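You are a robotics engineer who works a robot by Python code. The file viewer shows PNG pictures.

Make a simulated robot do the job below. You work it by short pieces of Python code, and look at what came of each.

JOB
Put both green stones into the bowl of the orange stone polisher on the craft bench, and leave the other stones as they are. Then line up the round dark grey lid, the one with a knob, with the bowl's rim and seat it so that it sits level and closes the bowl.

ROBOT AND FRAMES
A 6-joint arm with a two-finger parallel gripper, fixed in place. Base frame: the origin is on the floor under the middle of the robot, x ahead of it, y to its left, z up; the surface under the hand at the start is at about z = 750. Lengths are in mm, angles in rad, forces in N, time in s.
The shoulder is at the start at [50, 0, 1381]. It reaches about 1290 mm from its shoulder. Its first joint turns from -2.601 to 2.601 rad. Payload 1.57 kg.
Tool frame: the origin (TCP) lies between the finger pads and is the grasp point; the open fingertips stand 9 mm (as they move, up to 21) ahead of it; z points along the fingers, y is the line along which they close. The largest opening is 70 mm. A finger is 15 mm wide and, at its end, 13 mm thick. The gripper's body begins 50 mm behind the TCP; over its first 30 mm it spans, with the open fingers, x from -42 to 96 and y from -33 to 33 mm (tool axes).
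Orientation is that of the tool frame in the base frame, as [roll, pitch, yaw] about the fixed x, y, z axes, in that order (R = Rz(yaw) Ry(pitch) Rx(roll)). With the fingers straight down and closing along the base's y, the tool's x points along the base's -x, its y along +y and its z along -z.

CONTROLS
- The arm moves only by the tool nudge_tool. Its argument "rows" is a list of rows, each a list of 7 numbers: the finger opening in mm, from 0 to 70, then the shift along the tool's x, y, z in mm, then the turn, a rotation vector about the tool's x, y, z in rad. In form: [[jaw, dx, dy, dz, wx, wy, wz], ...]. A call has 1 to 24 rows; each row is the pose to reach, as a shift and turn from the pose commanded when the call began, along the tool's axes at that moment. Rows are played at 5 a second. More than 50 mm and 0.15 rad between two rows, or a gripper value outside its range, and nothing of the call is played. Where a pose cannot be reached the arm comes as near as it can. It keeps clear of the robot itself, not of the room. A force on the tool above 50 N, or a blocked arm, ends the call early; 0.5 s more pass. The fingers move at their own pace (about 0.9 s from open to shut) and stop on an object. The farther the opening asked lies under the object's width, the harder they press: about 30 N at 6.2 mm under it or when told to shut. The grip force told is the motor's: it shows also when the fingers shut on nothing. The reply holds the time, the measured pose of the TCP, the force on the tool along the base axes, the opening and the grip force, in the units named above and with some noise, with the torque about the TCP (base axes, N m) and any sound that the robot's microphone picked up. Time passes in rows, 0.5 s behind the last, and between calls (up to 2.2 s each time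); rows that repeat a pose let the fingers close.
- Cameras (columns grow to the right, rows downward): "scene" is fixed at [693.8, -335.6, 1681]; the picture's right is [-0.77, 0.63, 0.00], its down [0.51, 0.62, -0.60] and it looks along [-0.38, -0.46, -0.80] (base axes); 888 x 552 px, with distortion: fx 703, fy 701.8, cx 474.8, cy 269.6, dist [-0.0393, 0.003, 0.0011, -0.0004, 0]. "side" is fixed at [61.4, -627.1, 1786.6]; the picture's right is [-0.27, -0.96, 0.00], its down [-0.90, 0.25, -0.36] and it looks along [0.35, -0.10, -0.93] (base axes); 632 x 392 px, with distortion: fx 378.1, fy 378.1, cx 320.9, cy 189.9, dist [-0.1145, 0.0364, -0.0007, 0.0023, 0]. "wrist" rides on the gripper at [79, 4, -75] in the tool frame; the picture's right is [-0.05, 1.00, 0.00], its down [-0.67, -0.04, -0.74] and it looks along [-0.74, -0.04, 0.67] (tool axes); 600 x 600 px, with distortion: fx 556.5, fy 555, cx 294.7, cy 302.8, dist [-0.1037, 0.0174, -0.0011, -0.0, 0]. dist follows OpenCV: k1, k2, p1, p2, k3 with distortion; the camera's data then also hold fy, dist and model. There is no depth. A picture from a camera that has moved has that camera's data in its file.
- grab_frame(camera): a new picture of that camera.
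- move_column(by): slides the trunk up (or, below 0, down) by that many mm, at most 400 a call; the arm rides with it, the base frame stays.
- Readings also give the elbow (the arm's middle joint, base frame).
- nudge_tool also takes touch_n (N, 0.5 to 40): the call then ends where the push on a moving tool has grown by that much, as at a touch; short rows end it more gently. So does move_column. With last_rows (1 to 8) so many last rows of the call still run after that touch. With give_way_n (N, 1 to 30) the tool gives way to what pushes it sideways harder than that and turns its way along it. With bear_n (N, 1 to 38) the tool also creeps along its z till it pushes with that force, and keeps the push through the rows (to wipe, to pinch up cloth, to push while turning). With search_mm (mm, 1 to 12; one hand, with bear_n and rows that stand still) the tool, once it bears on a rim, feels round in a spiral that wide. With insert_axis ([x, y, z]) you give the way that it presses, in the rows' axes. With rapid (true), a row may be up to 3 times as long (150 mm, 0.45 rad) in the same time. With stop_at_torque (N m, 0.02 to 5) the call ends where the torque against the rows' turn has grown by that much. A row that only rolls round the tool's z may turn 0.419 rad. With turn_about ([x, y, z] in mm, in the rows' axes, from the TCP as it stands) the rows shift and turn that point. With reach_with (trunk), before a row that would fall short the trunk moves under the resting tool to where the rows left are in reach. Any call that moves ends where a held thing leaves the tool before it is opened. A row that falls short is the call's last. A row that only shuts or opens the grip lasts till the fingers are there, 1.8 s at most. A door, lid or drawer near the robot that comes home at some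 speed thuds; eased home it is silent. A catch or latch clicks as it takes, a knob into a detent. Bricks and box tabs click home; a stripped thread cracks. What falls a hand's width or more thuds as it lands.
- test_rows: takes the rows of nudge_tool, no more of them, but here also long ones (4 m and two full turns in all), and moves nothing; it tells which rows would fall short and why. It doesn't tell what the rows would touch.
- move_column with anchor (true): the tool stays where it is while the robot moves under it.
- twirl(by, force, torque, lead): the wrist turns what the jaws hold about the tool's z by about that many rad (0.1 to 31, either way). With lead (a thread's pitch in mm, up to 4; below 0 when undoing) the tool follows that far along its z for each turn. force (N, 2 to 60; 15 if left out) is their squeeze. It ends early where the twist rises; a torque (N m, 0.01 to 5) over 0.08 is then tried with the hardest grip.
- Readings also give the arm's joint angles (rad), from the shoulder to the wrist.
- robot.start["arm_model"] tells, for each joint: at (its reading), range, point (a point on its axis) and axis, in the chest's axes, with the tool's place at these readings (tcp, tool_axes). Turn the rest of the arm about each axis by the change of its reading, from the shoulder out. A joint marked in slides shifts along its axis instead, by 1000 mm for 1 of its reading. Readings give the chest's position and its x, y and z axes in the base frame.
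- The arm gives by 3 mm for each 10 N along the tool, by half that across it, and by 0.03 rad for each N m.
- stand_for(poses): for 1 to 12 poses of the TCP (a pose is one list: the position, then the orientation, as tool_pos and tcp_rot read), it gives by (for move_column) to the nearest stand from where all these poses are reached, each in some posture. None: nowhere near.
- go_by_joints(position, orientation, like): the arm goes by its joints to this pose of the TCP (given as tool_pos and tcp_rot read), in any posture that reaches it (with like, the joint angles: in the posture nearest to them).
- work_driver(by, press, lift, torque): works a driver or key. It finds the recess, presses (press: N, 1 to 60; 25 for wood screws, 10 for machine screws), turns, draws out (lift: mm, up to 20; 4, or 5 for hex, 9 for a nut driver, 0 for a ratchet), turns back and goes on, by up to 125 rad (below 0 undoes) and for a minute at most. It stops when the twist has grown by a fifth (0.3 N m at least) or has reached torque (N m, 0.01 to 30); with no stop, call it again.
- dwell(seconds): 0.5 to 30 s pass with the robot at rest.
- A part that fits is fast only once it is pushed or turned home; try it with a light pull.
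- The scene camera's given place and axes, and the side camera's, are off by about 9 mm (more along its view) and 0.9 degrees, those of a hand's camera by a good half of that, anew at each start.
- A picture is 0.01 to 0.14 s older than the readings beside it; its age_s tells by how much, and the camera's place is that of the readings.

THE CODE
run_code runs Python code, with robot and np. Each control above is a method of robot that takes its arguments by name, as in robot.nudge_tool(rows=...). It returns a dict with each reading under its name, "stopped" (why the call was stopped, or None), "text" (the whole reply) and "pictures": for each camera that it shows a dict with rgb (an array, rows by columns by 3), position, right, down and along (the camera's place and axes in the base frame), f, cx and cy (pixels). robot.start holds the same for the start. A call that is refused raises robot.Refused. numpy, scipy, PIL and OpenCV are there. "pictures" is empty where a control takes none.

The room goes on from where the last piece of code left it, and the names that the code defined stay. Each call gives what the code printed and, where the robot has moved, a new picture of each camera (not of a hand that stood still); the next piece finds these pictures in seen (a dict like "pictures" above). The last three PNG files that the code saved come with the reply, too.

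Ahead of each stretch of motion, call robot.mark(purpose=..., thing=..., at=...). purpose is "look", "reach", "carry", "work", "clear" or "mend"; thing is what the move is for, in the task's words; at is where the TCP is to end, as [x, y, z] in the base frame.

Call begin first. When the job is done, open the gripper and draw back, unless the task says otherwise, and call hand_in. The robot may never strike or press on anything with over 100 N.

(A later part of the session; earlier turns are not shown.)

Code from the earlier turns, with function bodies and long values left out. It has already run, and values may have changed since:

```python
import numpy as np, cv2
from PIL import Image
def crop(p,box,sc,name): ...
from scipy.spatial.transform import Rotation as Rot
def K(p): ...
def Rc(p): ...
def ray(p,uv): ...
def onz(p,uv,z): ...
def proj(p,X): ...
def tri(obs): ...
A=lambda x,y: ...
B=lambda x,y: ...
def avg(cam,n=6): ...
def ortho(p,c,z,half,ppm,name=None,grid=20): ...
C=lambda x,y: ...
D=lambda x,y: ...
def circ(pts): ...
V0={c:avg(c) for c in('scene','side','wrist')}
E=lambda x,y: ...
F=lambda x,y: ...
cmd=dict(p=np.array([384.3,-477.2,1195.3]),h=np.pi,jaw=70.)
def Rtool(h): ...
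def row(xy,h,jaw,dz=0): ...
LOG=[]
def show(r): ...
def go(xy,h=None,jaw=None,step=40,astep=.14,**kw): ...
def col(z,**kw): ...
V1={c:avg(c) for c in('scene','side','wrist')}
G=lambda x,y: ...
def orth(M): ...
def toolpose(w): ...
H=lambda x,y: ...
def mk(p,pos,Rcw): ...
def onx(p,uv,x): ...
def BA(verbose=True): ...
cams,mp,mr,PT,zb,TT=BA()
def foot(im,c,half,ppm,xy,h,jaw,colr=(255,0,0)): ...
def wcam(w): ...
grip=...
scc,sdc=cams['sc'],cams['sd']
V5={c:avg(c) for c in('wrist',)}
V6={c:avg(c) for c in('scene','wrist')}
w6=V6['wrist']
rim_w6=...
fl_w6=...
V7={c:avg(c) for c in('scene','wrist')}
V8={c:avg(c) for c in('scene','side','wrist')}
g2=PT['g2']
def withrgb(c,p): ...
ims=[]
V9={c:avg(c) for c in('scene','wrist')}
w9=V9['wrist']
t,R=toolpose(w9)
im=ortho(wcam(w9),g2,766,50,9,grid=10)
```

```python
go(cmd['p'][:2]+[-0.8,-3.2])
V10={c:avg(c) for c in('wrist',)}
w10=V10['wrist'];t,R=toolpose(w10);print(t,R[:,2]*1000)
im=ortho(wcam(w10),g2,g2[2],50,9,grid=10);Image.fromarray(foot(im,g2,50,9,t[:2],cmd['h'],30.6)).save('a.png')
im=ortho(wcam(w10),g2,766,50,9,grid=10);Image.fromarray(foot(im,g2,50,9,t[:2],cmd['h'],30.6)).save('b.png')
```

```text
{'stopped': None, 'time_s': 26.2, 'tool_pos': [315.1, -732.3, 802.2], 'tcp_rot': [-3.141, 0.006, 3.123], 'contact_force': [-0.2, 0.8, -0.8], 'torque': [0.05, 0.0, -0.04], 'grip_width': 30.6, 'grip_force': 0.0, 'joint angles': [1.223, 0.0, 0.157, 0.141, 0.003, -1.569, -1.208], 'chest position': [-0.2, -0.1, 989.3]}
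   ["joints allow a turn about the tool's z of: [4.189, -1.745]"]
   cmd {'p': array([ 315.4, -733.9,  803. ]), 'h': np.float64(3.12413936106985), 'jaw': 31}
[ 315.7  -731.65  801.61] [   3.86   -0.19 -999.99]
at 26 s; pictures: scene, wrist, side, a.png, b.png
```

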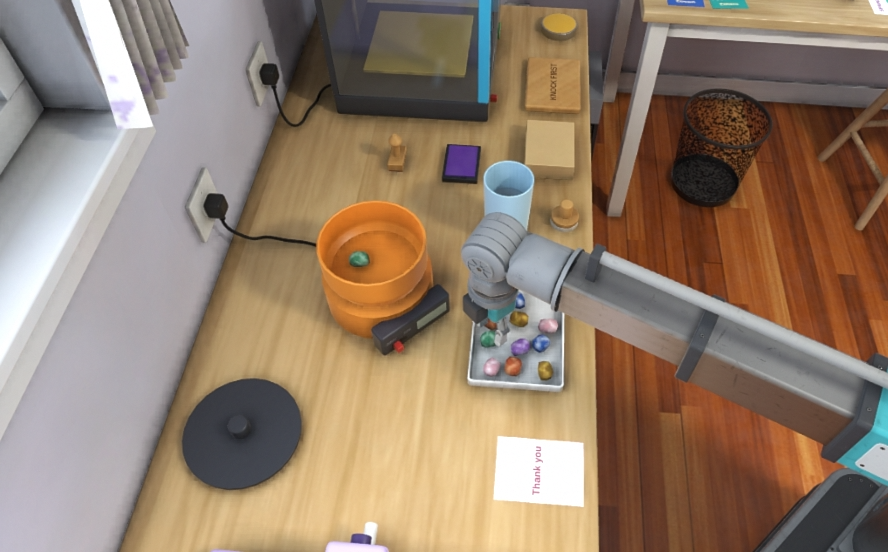

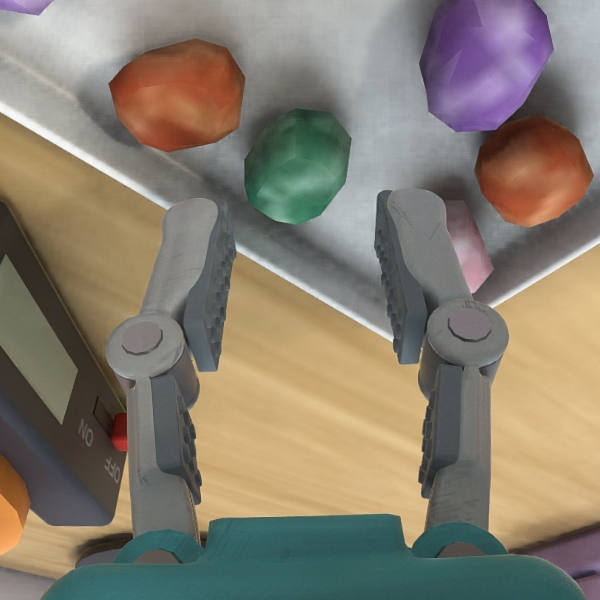

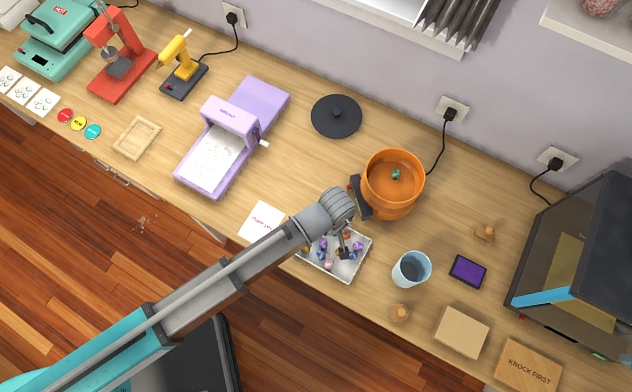

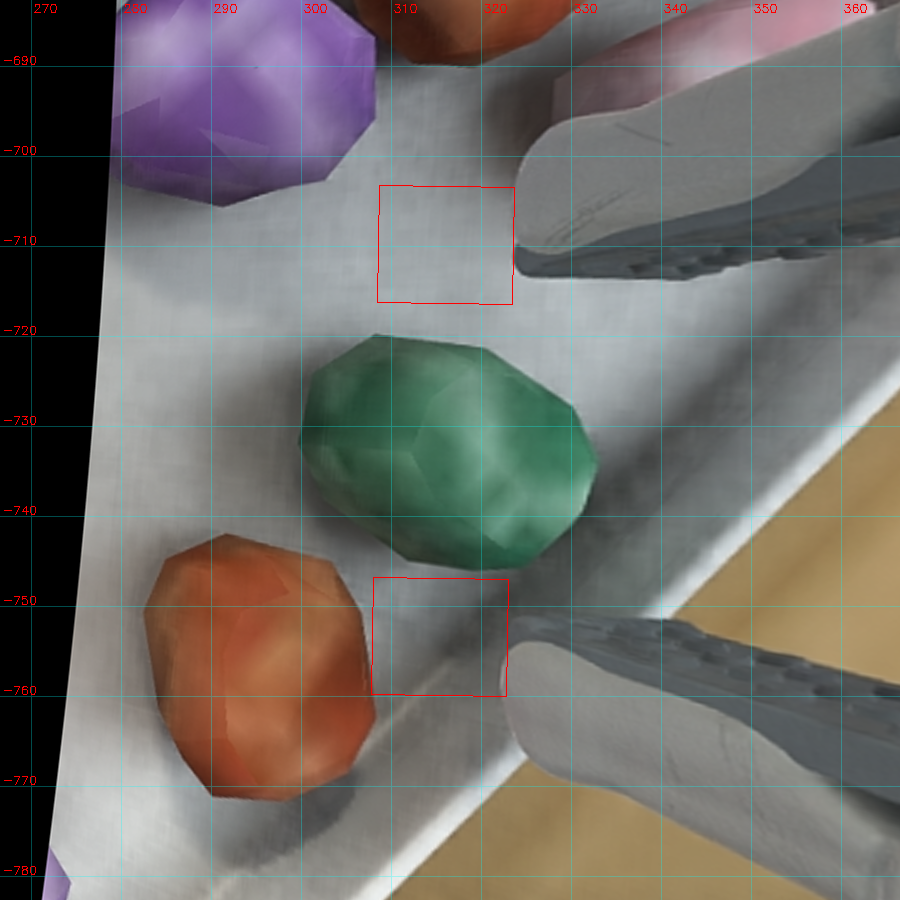

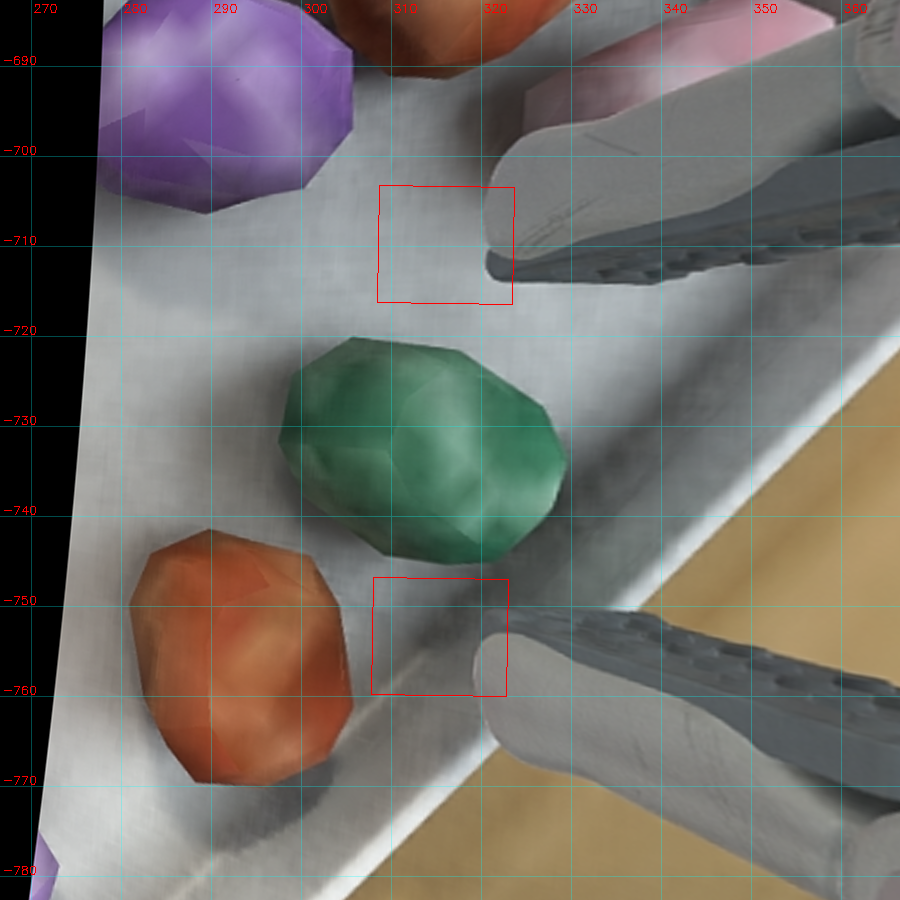

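```python
cmd['p'][2]=802.3
r=col(776.5,touch_n=3)
V11={c:avg(c,2) for c in('wrist',)}
crop(V11['wrist'],(0,0,600,600),1.3,'a.png')
if r['stopped'] is None: grip(18)
```

```text
{'stopped': None, 'time_s': 28.4, 'tool_pos': [315.0, -732.5, 776.9], 'tcp_rot': [-3.141, 0.006, 3.123], 'contact_force': [0.6, -0.3, 0.1], 'torque': [0.02, -0.03, 0.01], 'grip_width': 30.6, 'grip_force': 0.1, 'joint angles': [1.223, 0.0, 0.157, 0.141, 0.003, -1.569, -1.208], 'chest position': [0.4, -0.2, 964.4]}
   cmd {'p': array([ 315.4, -733.9,  776.5]), 'h': np.float64(3.12413936106985), 'jaw': 31}
{'stopped': None, 'time_s': 29.2, 'tool_pos': [315.0, -732.4, 777.0], 'tcp_rot': [-3.141, 0.006, 3.123], 'contact_force': [0.3, 0.4, 0.7], 'torque': [0.01, -0.01, 0.0], 'grip_width': 25.4, 'grip_force': 20.3, 'joint angles': [1.223, 0.0, 0.157, 0.141, 0.003, -1.569, -1.208], 'chest position': [0.4, -0.2, 964.4]}
   ['mean force: [0.46, 0.31, 0.13]', "joints allow a turn about the tool's z of: [4.189, -1.745]"]
   cmd {'p': array([ 315.4, -733.9,  776.5]), 'h': np.float64(3.12413936106985), 'jaw': 18}
at 29 s; pictures: scene, wrist, side, a.png
```

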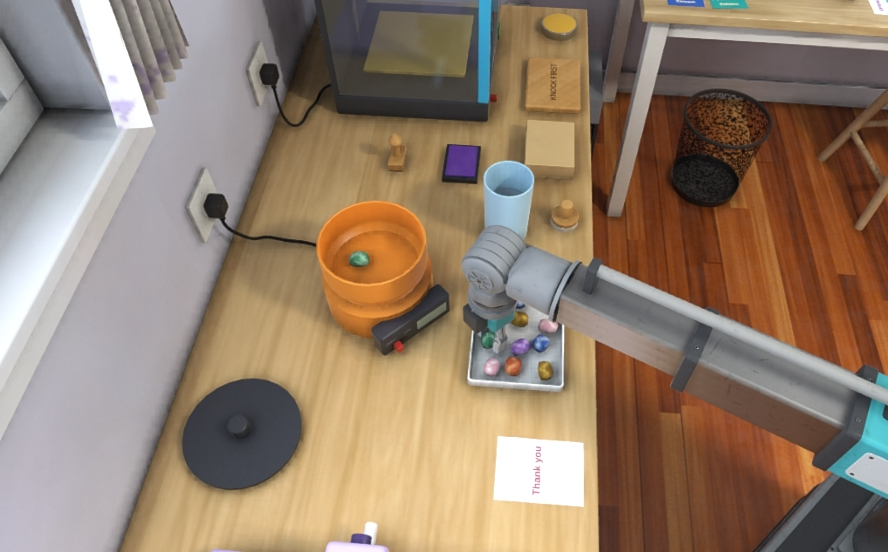

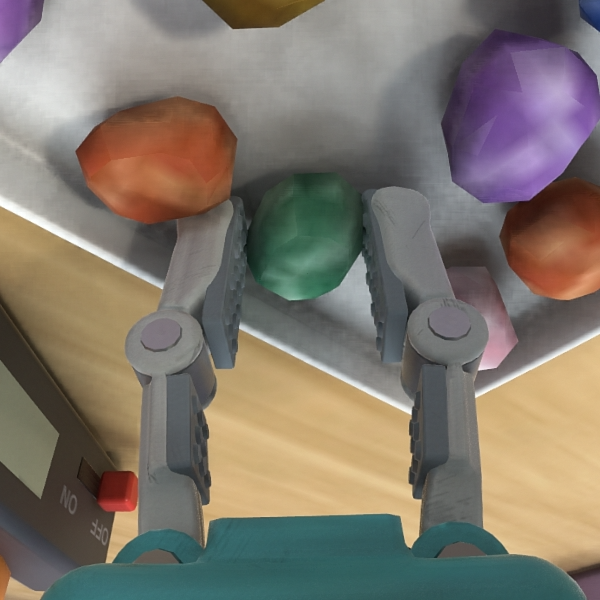

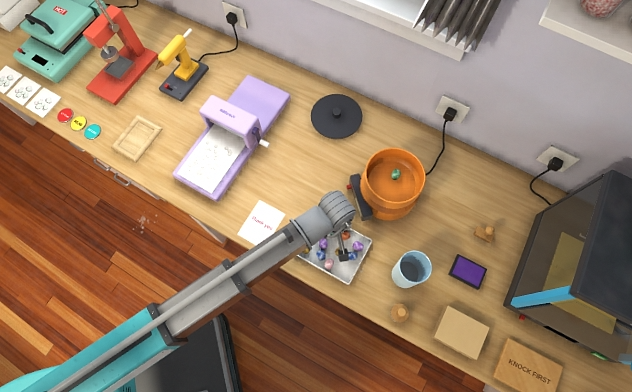

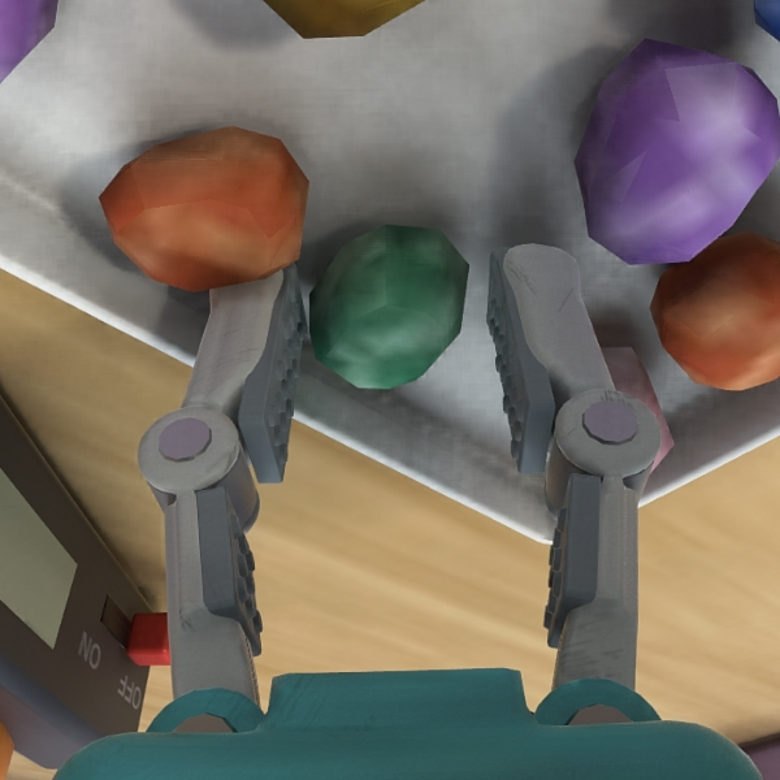

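```python
robot.mark(purpose='carry',thing='second green stone',at=[372,-899,853])
cmd['p'][2]=777.3
col(930)
V12={c:avg(c,3) for c in('wrist',)}
crop(V12['wrist'],(0,0,600,600),1.3,'a.png')
if LOG[-1]['stopped'] is None and LOG[-1]['grip_width']>20:
    go((371,-900),np.radians(150))
V13={c:avg(c) for c in('scene','side','wrist')}
print(toolpose(V13['wrist'])[0])
```

```text
{'stopped': None, 'time_s': 31.4, 'tool_pos': [314.1, -732.3, 930.6], 'tcp_rot': [-3.141, 0.006, 3.123], 'contact_force': [0.5, 0.5, -0.3], 'torque': [0.02, 0.0, 0.01], 'grip_width': 25.4, 'grip_force': 29.5, 'joint angles': [1.225, 0.0, 0.157, 0.141, 0.003, -1.569, -1.208], 'chest position': [1.2, 0.3, 1116.3]}
   cmd {'p': array([ 315.4, -733.9,  930. ]), 'h': np.float64(3.12413936106985), 'jaw': 18}
{'stopped': None, 'time_s': 33.0, 'tool_pos': [369.6, -899.9, 931.0], 'tcp_rot': [3.136, 0.006, 2.617], 'contact_force': [0.6, -0.4, -1.1], 'torque': [0.01, -0.01, 0.0], 'grip_width': 25.4, 'grip_force': 29.7, 'joint angles': [1.23, 0.0, 0.244, 0.23, 0.007, -1.571, -0.705], 'chest position': [1.3, 0.2, 1116.3]}
   ["joints allow a turn about the tool's z of: [3.665, -2.269]"]
   cmd {'p': array([ 371., -900.,  930.]), 'h': np.float64(2.6179938779914944), 'jaw': 18}
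[ 369.82 -898.29  928.97]
at 33 s; pictures: scene, wrist, side, a.png
```

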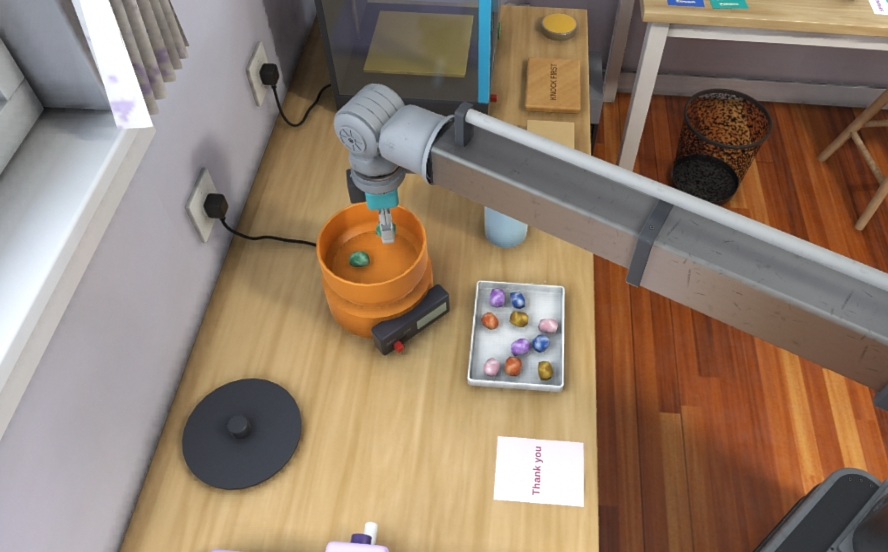

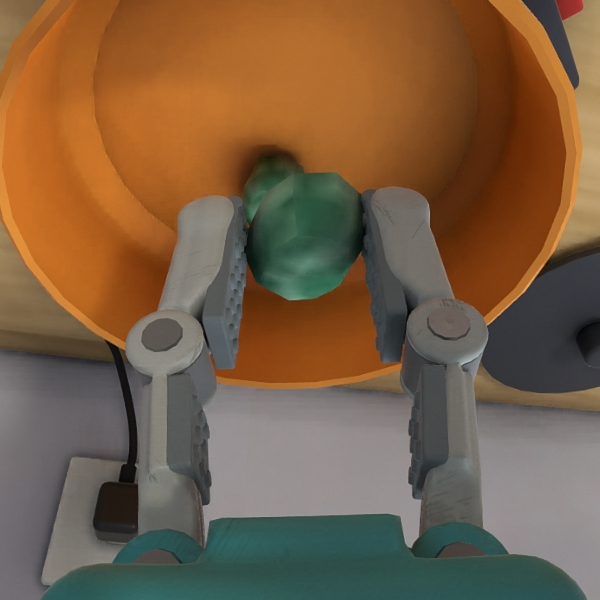

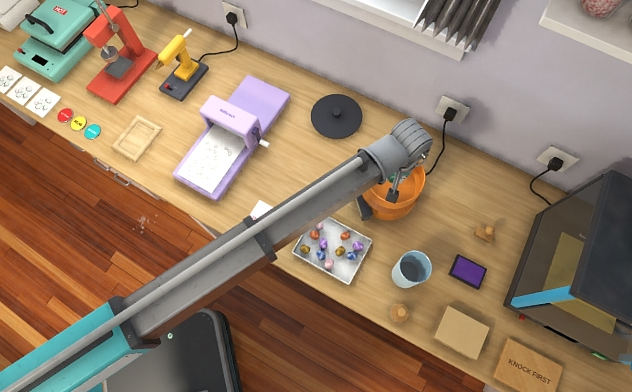

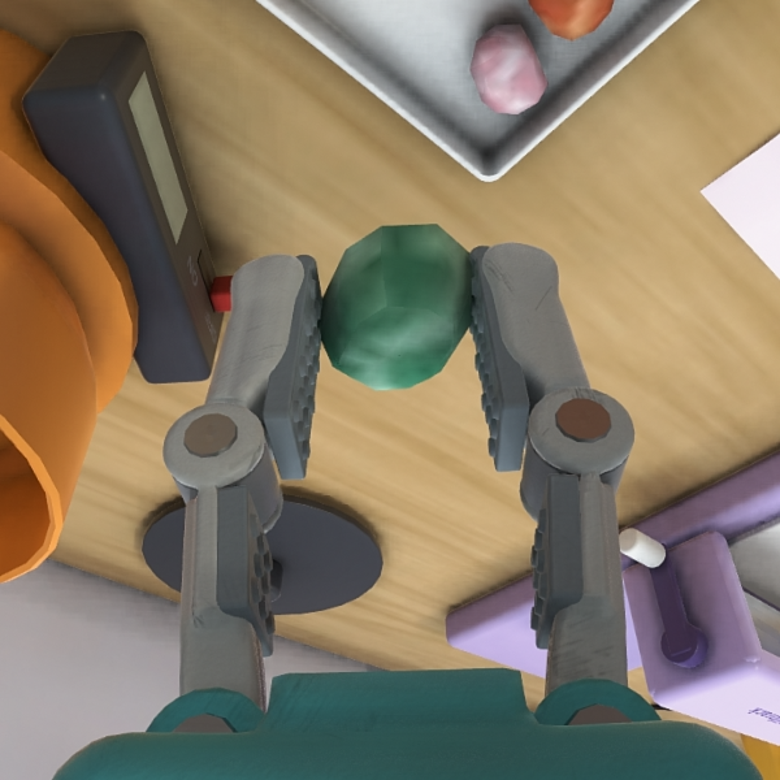

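```python
col(859)
r=col(851,touch_n=2)
V14={c:avg(c) for c in('scene','wrist')}
crop(V14['wrist'],(0,0,600,600),1.3,'a.png')
cmd['p']=np.array(r['tool_pos']) if r['stopped'] else cmd['p']
if r['tool_pos'][2]<857:
    robot.mark(purpose='clear',thing='second green stone',at=[370,-899,925])
    grip(40)
    col(925)
V15={c:avg(c) for c in('scene','side','wrist')}
print(toolpose(V15['wrist'])[0])
crop(V15['wrist'],(0,0,600,600),2,'b.png')
```

```text
{'stopped': None, 'time_s': 34.1, 'tool_pos': [370.9, -898.8, 857.6], 'tcp_rot': [3.138, 0.006, 2.618], 'contact_force': [-0.1, 0.8, -0.1], 'torque': [0.03, -0.03, -0.04], 'grip_width': 25.4, 'grip_force': 29.0, 'joint angles': [1.23, 0.0, 0.244, 0.229, 0.007, -1.569, -0.707], 'chest position': [-0.3, 0.2, 1044.2]}
   cmd {'p': array([ 371., -900.,  859.]), 'h': np.float64(2.6179938779914944), 'jaw': 18}
{'stopped': 'the force on the tool changed by as much as was asked; the commanded pose is now the measured one', 'time_s': 35.3, 'tool_pos': [369.0, -899.5, 854.1], 'tcp_rot': [3.14, 0.009, 2.618], 'contact_force': [0.6, -0.4, 4.5], 'torque': [0.02, -0.01, -0.01], 'grip_width': 25.4, 'grip_force': 30.1, 'joint angles': [1.23, 0.0, 0.244, 0.229, 0.007, -1.569, -0.707], 'chest position': [-0.2, -0.1, 1040.6]}
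   ['stopped: the force on the tool changed by as much as was asked; the commanded pose is now the measured one']
   cmd {'p': array([ 371., -900.,  851.]), 'h': np.float64(2.6179938779914944), 'jaw': 18}
{'stopped': None, 'time_s': 36.5, 'tool_pos': [368.9, -899.6, 853.9], 'tcp_rot': [3.138, 0.009, 2.618], 'contact_force': [0.7, -0.3, 0.7], 'torque': [0.0, -0.01, 0.02], 'grip_width': 39.8, 'grip_force': 0.2, 'joint angles': [1.23, 0.0, 0.244, 0.229, 0.007, -1.569, -0.707], 'chest position': [-0.1, -0.3, 1040.6]}
   ['mean force: [0.3, -0.04, 1.16]', "joints allow a turn about the tool's z of: [3.665, -2.269]"]
   cmd {'p': array([ 369. , -899.5,  854.1]), 'h': np.float64(2.6179938779914944), 'jaw': 40}
{'stopped': None, 'time_s': 37.9, 'tool_pos': [368.8, -899.0, 923.4], 'tcp_rot': [3.138, 0.009, 2.618], 'contact_force': [0.6, 0.9, -0.4], 'torque': [-0.01, 0.0, 0.0], 'grip_width': 39.8, 'grip_force': 0.1, 'joint angles': [1.23, 0.0, 0.244, 0.229, 0.007, -1.569, -0.707], 'chest position': [0.3, -0.1, 1109.4]}
   cmd {'p': array([ 369. , -899.5,  925. ]), 'h': np.float64(2.6179938779914944), 'jaw': 40}
[ 369.38 -897.38  923.76]
at 38 s; pictures: scene, wrist, side, a.png, b.png
```

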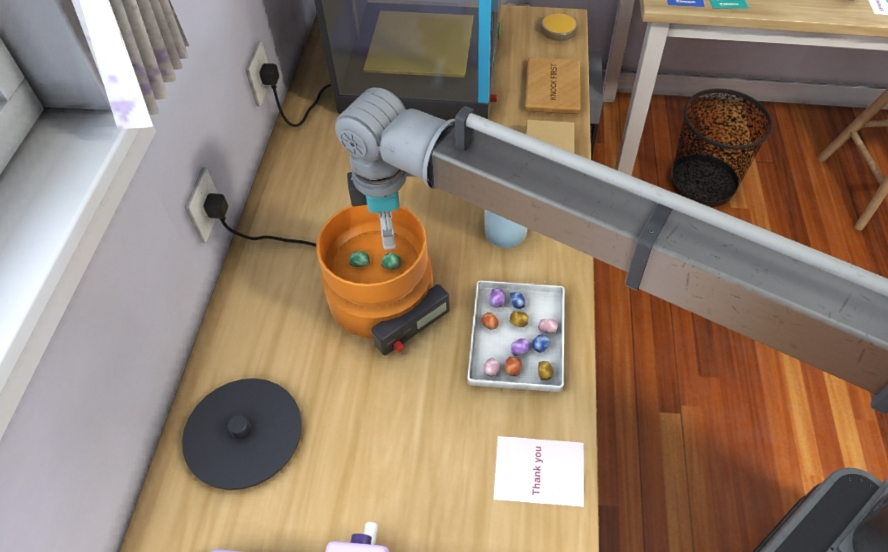

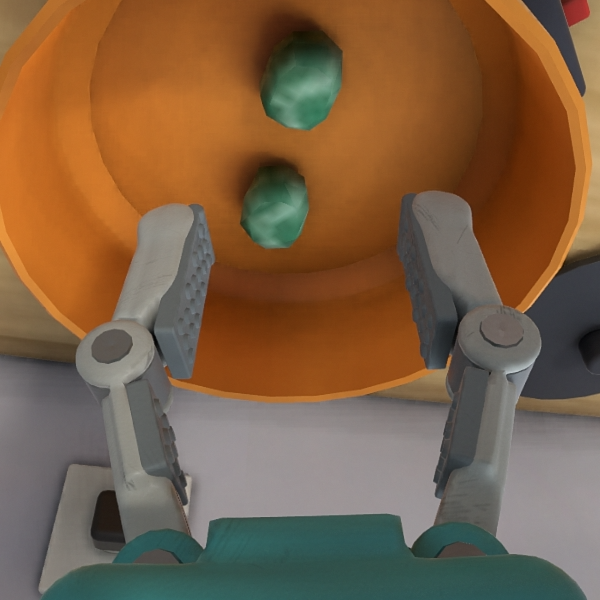

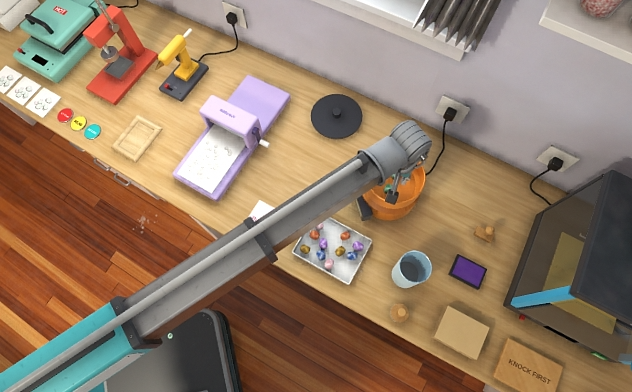

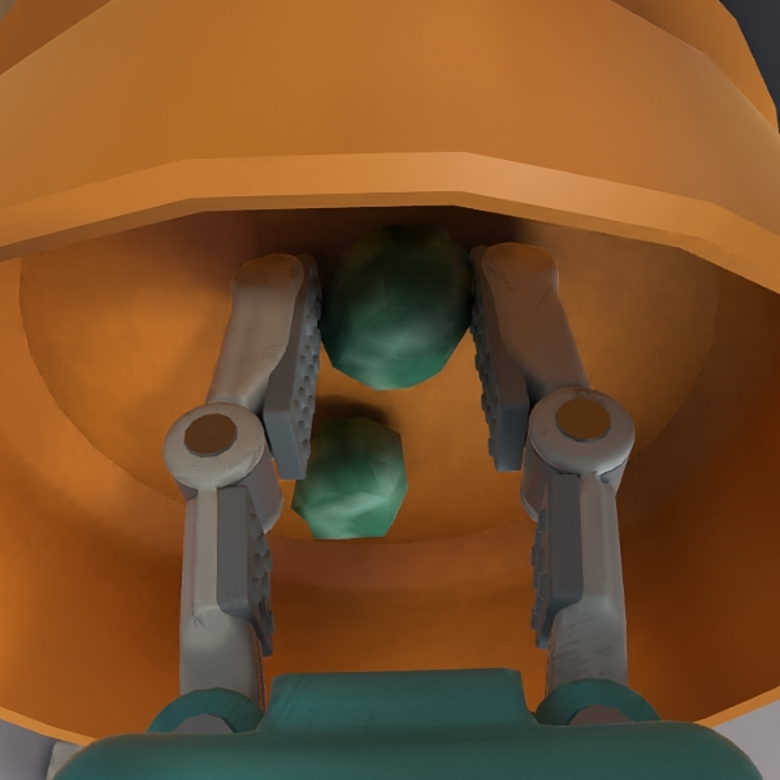

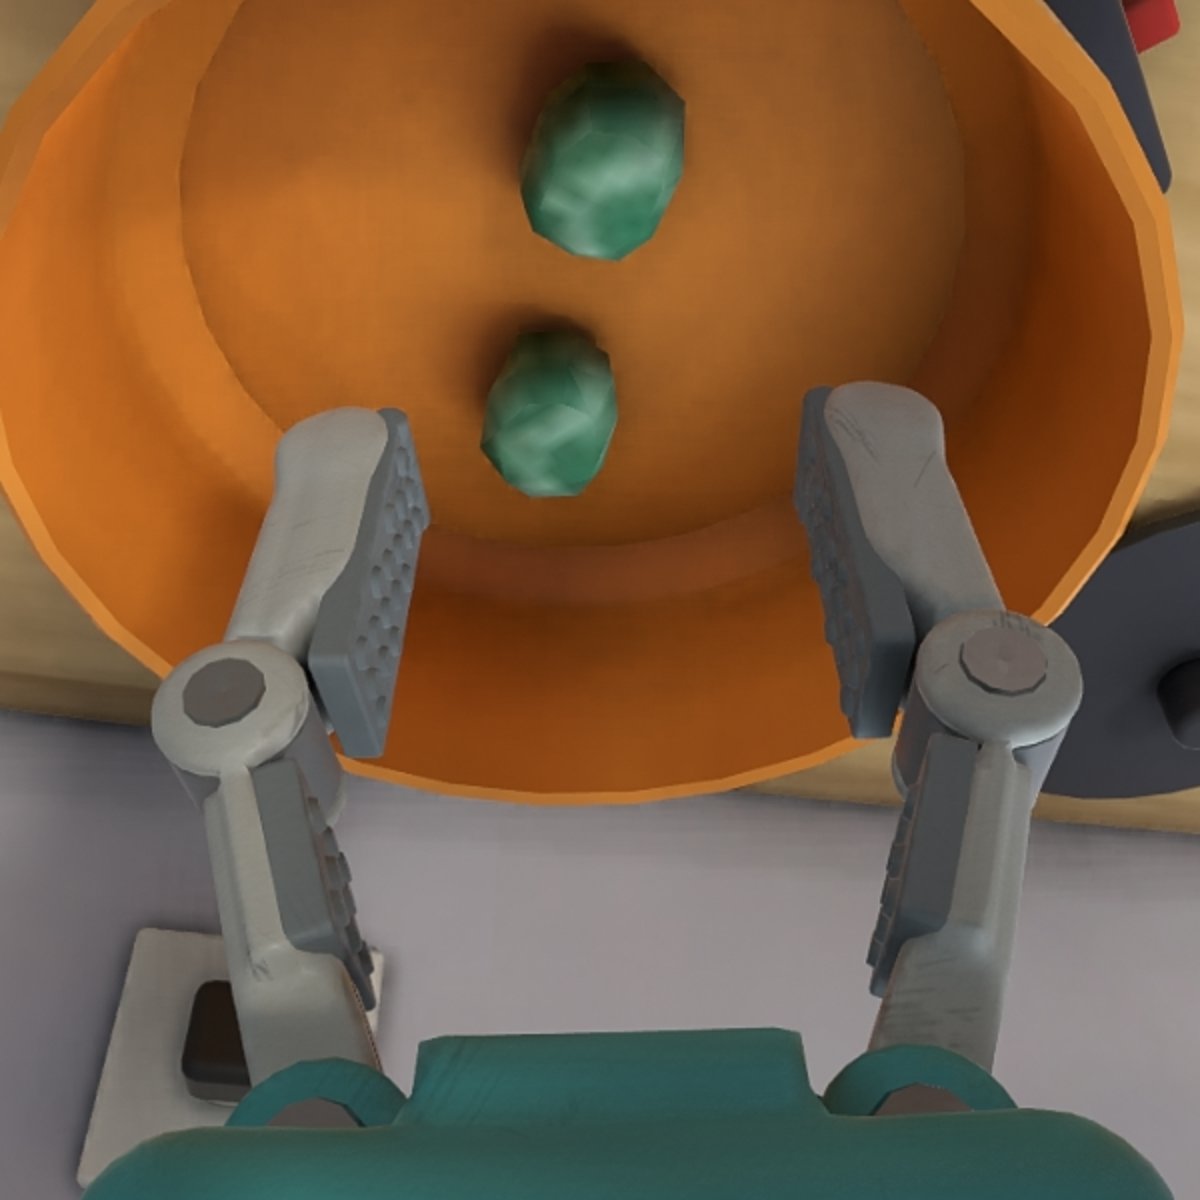

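```python
w15=V15['wrist'];w14=V14['wrist']
inn=[G(*q) for q in[(45,133),(1070,103),(1131,213),(1151,330),(1138,442),(1099,541),(1041,617),(12,452),(57,550),(120,623),(800,757),(720,778),(630,791),(540,792),(450,783),(360,762)]]
out=[G(*q) for q in[(1105,77),(1166,199),(1185,327),(1168,446),(1123,548),(1062,622),(40,560),(105,634),(800,769),(720,791),(630,803),(540,805),(450,797),(360,776)]]
I=lambda x,y:(x/1.3-.5,y/1.3-.5)
inn14=[I(*q) for q in[(190,198),(455,191),(680,247)]]; 
for z in(880,882,884,886):
    print(z,circ([onz(wcam(w15),u,z) for u in inn]),circ([onz(wcam(w15),u,z) for u in out]),circ([onz(wcam(w6),u,z) for u in rim_w6]))
# lid outline by threshold
def darkblob(p,seed,box,thr=110,s=6):
    im=np.asarray(p['rgb'],np.float32)[box[1]:box[3],box[0]:box[2],0]
    im=cv2.resize(im,None,fx=s,fy=s,interpolation=cv2.INTER_CUBIC);m=(im<thr).astype(np.uint8)
    cs,_=cv2.findContours(m,cv2.RETR_EXTERNAL,cv2.CHAIN_APPROX_NONE);c=max(cs,key=cv2.contourArea)[:,0]
    return (c[::10]+.5)/s-.5+box[:2]
l_sc=darkblob(V0['scene'],None,np.array([175,370,310,500]),105);l_sd=darkblob(V0['side'],None,np.array([305,90,368,143]),100)
for z in(752,756,760,764):
    print(z,circ([onz(scc,u,z) for u in l_sc]),circ([onz(sdc,u,z) for u in l_sd]))
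n=np.array([1,-1,0])/2**.5
be=[onz(scc,E(*q),750) for q in[(217,990),(330,655),(430,400)]]+[onz(sdc,F(*q),750) for q in[(700,152),(940,262),(1280,415)]]+[onz(wcam(w6),G(*q),750) for q in[(0,706),(600,683),(1190,656)]]
for b in be: print(b,b@n)
crop(V0['side'],(290,0,530,110),5,'a.png');crop(V0['scene'],(0,0,260,480),2.3,'b.png')
```

```text
880 (array([ 392.17, -916.42]), np.float64(78.8), np.float64(0.48)) (array([ 392.67, -916.47]), np.float64(82.9), np.float64(0.52)) (array([ 389.37, -917.29]), np.float64(81.4), np.float64(0.21))
882 (array([ 390.64, -915.39]), np.float64(77.4), np.float64(0.47)) (array([ 391.13, -915.44]), np.float64(81.4), np.float64(0.51)) (array([ 388.74, -916.6 ]), np.float64(80.1), np.float64(0.2))
884 (array([ 389.1 , -914.36]), np.float64(76.0), np.float64(0.47)) (array([ 389.58, -914.41]), np.float64(80.0), np.float64(0.5)) (array([ 388.11, -915.92]), np.float64(78.8), np.float64(0.2))
886 (array([ 387.56, -913.33]), np.float64(74.7), np.float64(0.46)) (array([ 388.04, -913.38]), np.float64(78.6), np.float64(0.5)) (array([ 387.48, -915.23]), np.float64(77.5), np.float64(0.2))
752 (array([ 678.54, -847.24]), np.float64(84.4), np.float64(0.76)) (array([ 680.89, -846.21]), np.float64(83.7), np.float64(1.02))
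756 (array([ 678.59, -845.02]), np.float64(84.0), np.float64(0.76)) (array([ 678.48, -845.37]), np.float64(83.4), np.float64(1.02))
760 (array([ 678.64, -842.8 ]), np.float64(83.7), np.float64(0.76)) (array([ 676.08, -844.54]), np.float64(83.0), np.float64(1.01))
764 (array([ 678.68, -840.59]), np.float64(83.3), np.float64(0.75)) (array([ 673.68, -843.7 ]), np.float64(82.7), np.float64(1.01))
[ 881.58 -805.72  750.  ] 1193.100786573132
[  693.05 -1002.4    750.  ] 1198.86636270431
[  490.41 -1196.82   750.  ] 1193.046701216944
[ 952.32 -721.18  750.  ] 1183.3448684028965
[ 688.87 -981.48  750.  ] 1181.1121561971054
[  366.88 -1318.94   750.  ] 1192.051958072302
[  404.27 -1280.57   750.  ] 1191.3607949709883
[  570.73 -1115.86   750.  ] 1192.5948090025208
[ 728.58 -960.44  750.  ] 1194.3224921721906
at 38 s; pictures: a.png, b.png
```

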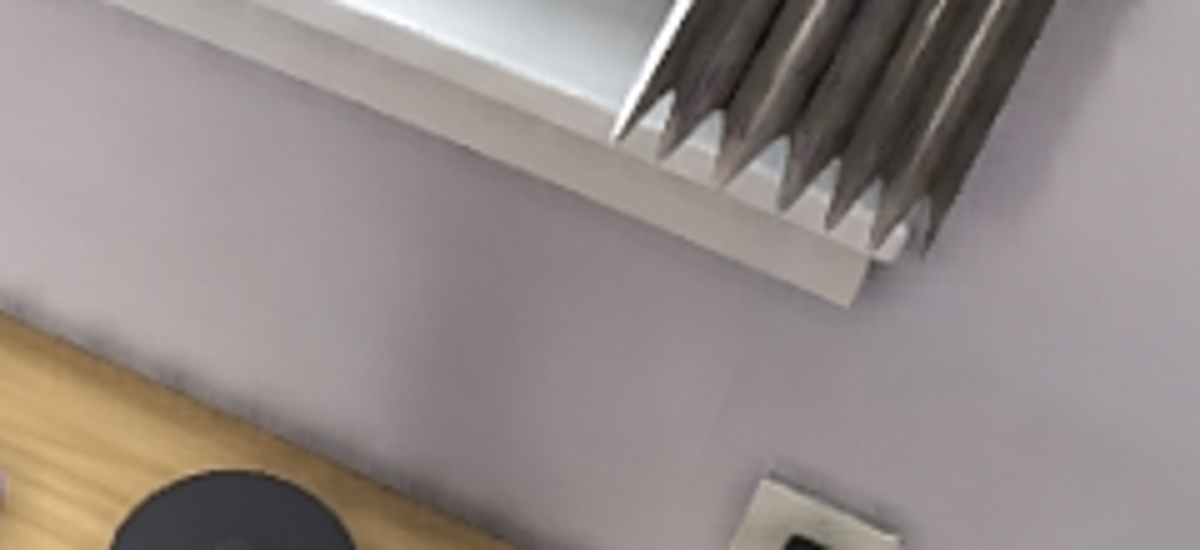

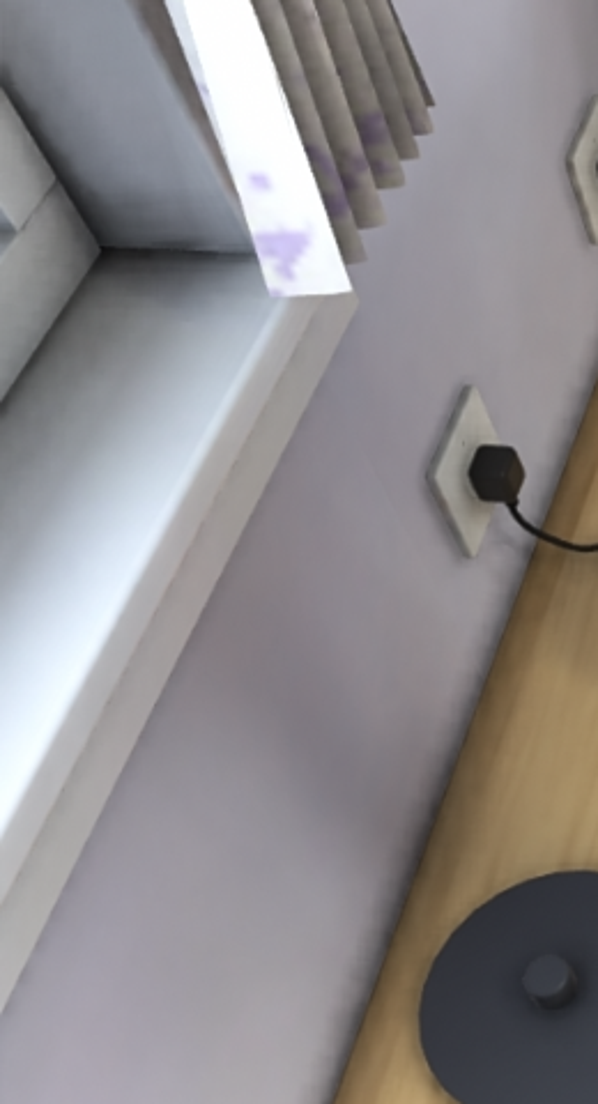

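```python
J=lambda x,y:(290+x/5-.5,y/5-.5);L=lambda x,y:(x/2.3-.5,y/2.3-.5)
for a,b in[((352,292),(617,140)),((436,106),(926,256)),((358,300),(850,305))]:
    X,e=tri([(scc,L(*a)),(sdc,J(*b))]);print(X,e,X@n)
def plane(p,u,v):
    o,d=ray(p,u);_,e=ray(p,v);m=np.cross(d,e);return m,m@o
m,c=plane(sdc,J(330,0),J(615,118))
for u in[L(0,845),L(150,560),L(285,305)]:
    o,d=ray(scc,u);X=o+d*(c-m@o)/(m@d);print('sill',X,X@n)
print('lid',np.array([679,-845,0])@n)
```

```text
[ 587.94 -973.84 1182.94] [1.7, 1.7] 1104.3470424961097
[  495.17 -1075.05  1184.35] [1.8, 1.8] 1110.312249510338
[  563.89 -1114.19  1065.13] [0.5, 0.5] 1186.5776342701442
sill [ 813.78 -804.2  1161.96] 1144.0842240901284
sill [ 720.22 -915.61 1147.64] 1156.7092983321031
sill [  606.13 -1057.81  1125.79] 1176.5832136075799
lid 1077.6307345282983
at 38 s; pictures: none, as the robot has not moved
```

```python
def go(xy,h=None,jaw=None,step=40,astep=.14,tilt=None,**kw):
    h=cmd['h'] if h is None else h; jaw=cmd['jaw'] if jaw is None else jaw
    p0=cmd['p'][:2].copy(); xy=np.array(xy,float); d=np.linalg.norm(xy-p0); a=abs(h-cmd['h'])
    for n_ in range(1,25):
        w=np.minimum(np.minimum(np.arange(1,n_+1),np.arange(n_,0,-1))/2.5,1); w=w/w.sum()
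        if w.max()*d<=step and w.max()*a<=astep: break
    rows=[]
    for t in np.cumsum(w):
        q=row(p0+(xy-p0)*t,cmd['h']+(h-cmd['h'])*t,jaw)
        if tilt is not None: q[4:]=[float(v) for v in (Rot.from_rotvec(np.array([tilt[0],tilt[1],0])*t)*Rot.from_rotvec(q[4:])).as_rotvec()]
        rows.append(q)
    r=robot.nudge_tool(rows=rows,**kw)
    cmd['p'][:2]=xy; cmd['h']=h; cmd['jaw']=jaw; show(r); return r
Rm=Rot.from_euler('xyz',LOG[-1]['tcp_rot']).as_matrix()
tl=Rot.from_matrix(Rm.T@Rtool(cmd['h'])).as_rotvec();print(tl*1000)
robot.mark(purpose='reach',thing='knob of the dark grey lid',at=[679,-844,783])
go((678.7,-844.5),tilt=tl[:2]*.85)
cmd['p'][2]=923.5
col(815)
V16={c:avg(c) for c in('scene','side','wrist')}
w16=V16['wrist'];t,R=toolpose(w16);print(t,R[:,2]*1000)
crop(w16,(0,0,600,600),2,'a.png')
```

```text
[3.59 9.   0.02]
{'stopped': None, 'time_s': 40.4, 'tool_pos': [680.1, -843.6, 925.2], 'tcp_rot': [-3.141, 0.001, 2.618], 'contact_force': [-0.5, -0.5, -0.2], 'torque': [0.03, 0.01, -0.02], 'grip_width': 39.8, 'grip_force': 0.1, 'joint angles': [0.93, 0.0, 0.293, 0.279, 0.002, -1.569, -0.405], 'chest position': [0.6, -0.3, 1111.0]}
   ["joints allow a turn about the tool's z of: [0.0, 0.0]"]
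   cmd {'p': array([ 678.7, -844.5,  925. ]), 'h': np.float64(2.6179938779914944), 'jaw': 40}
{'stopped': None, 'time_s': 42.0, 'tool_pos': [680.4, -842.7, 813.8], 'tcp_rot': [3.14, 0.001, 2.618], 'contact_force': [-0.1, 0.4, -0.4], 'torque': [-0.02, -0.03, -0.01], 'grip_width': 39.8, 'grip_force': 0.1, 'joint angles': [0.93, 0.0, 0.293, 0.279, 0.002, -1.569, -0.405], 'chest position': [1.1, 0.2, 1001.5]}
   cmd {'p': array([ 678.7, -844.5,  815. ]), 'h': np.float64(2.6179938779914944), 'jaw': 40}
[ 681.81 -842.73  815.17] [    1.93     1.34 -1000.  ]
at 42 s; pictures: scene, wrist, side, a.png
```

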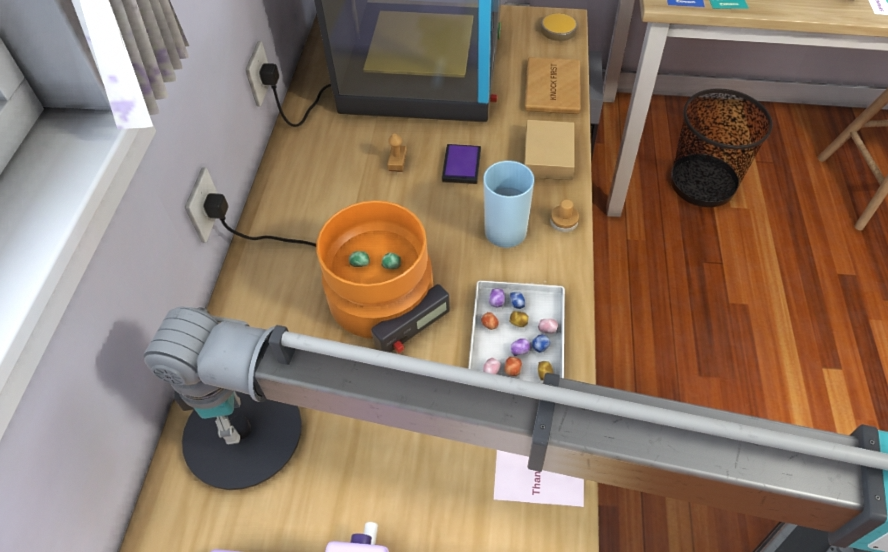

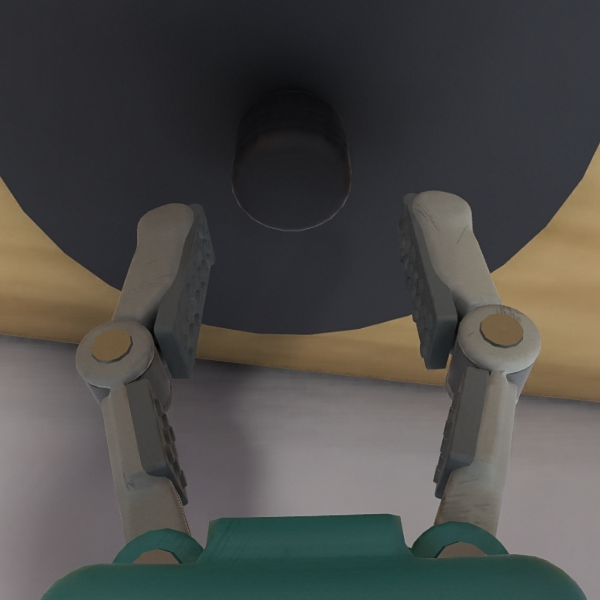

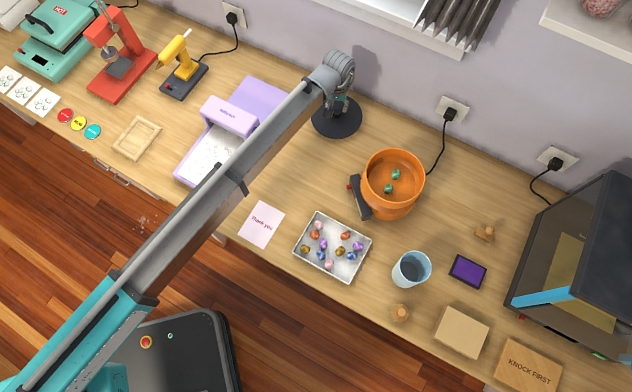

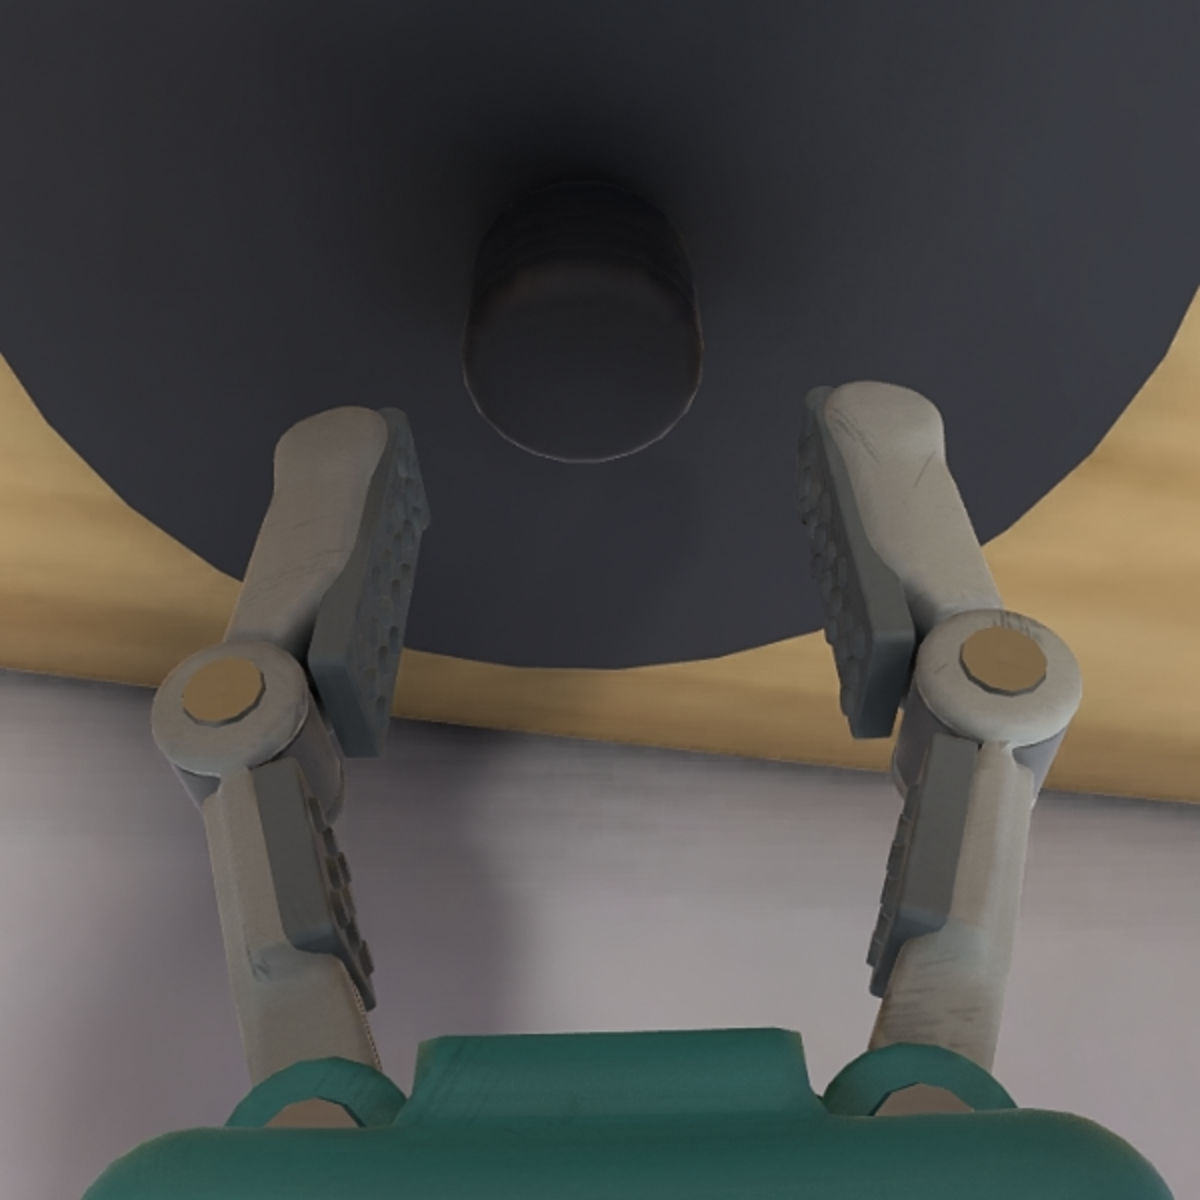

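```python
W=wcam(w16)
edge=[G(*q) for q in[(0,353),(47,423),(127,503),(218,570),(415,651),(515,666),(618,669),(720,657),(820,632),(1008,532),(1093,455),(1165,358),(1199,285)]]
top=[G(*q) for q in[(464,355),(467,388),(482,416),(505,440),(535,456),(568,462),(602,462),(635,452),(664,434),(686,409),(699,378),(703,346)]]
bas=[G(*q) for q in[(487,230),(510,204),(532,189),(560,181),(590,180),(618,185),(642,197),(665,215),(681,240)]]
for z in(756,758,760,762): print('edge',z,circ([onz(W,u,z) for u in edge]),'base',circ([onz(W,u,z) for u in bas]))
for z in(776,778,780,782): print('top',z,circ([onz(W,u,z) for u in top]))
im=np.clip((np.asarray(w16['rgb'])-10)*4,0,255);crop(dict(rgb=im),(200,60,390,260),4,'a.png')
```

```text
edge 756 (array([ 682.85, -845.75]), np.float64(85.7), np.float64(0.32)) base (array([ 683.37, -846.92]), np.float64(14.2), np.float64(0.06))
edge 758 (array([ 681.84, -845.09]), np.float64(84.4), np.float64(0.31)) base (array([ 682.35, -846.24]), np.float64(14.0), np.float64(0.06))
edge 760 (array([ 680.82, -844.43]), np.float64(83.1), np.float64(0.31)) base (array([ 681.33, -845.56]), np.float64(13.8), np.float64(0.06))
edge 762 (array([ 679.81, -843.76]), np.float64(81.8), np.float64(0.3)) base (array([ 680.31, -844.87]), np.float64(13.6), np.float64(0.06))
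top 776 (array([ 684.14, -847.35]), np.float64(14.5), np.float64(0.2))
top 778 (array([ 682.92, -846.54]), np.float64(14.3), np.float64(0.2))
top 780 (array([ 681.7 , -845.72]), np.float64(14.0), np.float64(0.2))
top 782 (array([ 680.48, -844.91]), np.float64(13.8), np.float64(0.19))
at 42 s; pictures: a.png
```

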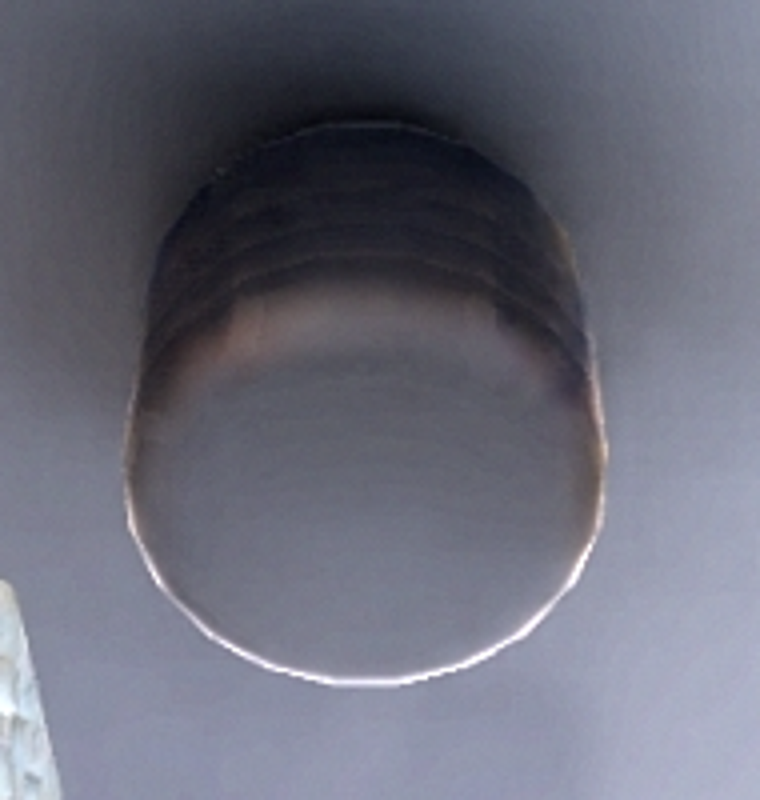

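```python
go(cmd['p'][:2]+[-0.9,-2.4])
r=col(784,touch_n=4)
V17={c:avg(c,3) for c in('wrist',)}
if r['stopped'] is None: grip(18,2)
V18={c:avg(c) for c in('scene','side','wrist')}
crop(V17['wrist'],(0,0,600,600),1.3,'a.png');crop(V18['wrist'],(0,0,600,600),2,'b.png')
```

```text
{'stopped': None, 'time_s': 42.4, 'tool_pos': [679.6, -844.9, 814.7], 'tcp_rot': [3.138, 0.001, 2.618], 'contact_force': [0.8, 0.4, 0.5], 'torque': [-0.01, 0.02, 0.0], 'grip_width': 39.8, 'grip_force': 0.1, 'joint angles': [0.932, 0.0, 0.293, 0.281, 0.002, -1.569, -0.408], 'chest position': [-0.1, -1.3, 1001.4]}
   ["joints allow a turn about the tool's z of: [3.316, -2.443]"]
   cmd {'p': array([ 677.8, -846.9,  815. ]), 'h': np.float64(2.6179938779914944), 'jaw': 40}
{'stopped': None, 'time_s': 44.9, 'tool_pos': [678.7, -846.2, 784.6], 'tcp_rot': [3.14, 0.001, 2.616], 'contact_force': [-0.2, -0.5, 0.0], 'torque': [-0.01, 0.03, 0.02], 'grip_width': 39.8, 'grip_force': 0.0, 'joint angles': [0.932, 0.0, 0.293, 0.281, 0.002, -1.569, -0.407], 'chest position': [0.3, -1.3, 970.7]}
   cmd {'p': array([ 677.8, -846.9,  784. ]), 'h': np.float64(2.6179938779914944), 'jaw': 40}
{'stopped': None, 'time_s': 46.0, 'tool_pos': [678.8, -846.2, 784.9], 'tcp_rot': [3.139, 0.001, 2.619], 'contact_force': [0.2, -0.6, 1.7], 'torque': [-0.02, -0.01, 0.03], 'grip_width': 27.8, 'grip_force': 25.7, 'joint angles': [0.932, 0.0, 0.293, 0.281, 0.002, -1.569, -0.408], 'chest position': [0.3, -1.2, 970.8]}
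   ['mean force: [-0.14, -0.16, 0.06]', "joints allow a turn about the tool's z of: [3.316, -2.443]"]
   cmd {'p': array([ 677.8, -846.9,  784. ]), 'h': np.float64(2.6179938779914944), 'jaw': 18}
at 46 s; pictures: scene, wrist, side, a.png, b.png
```

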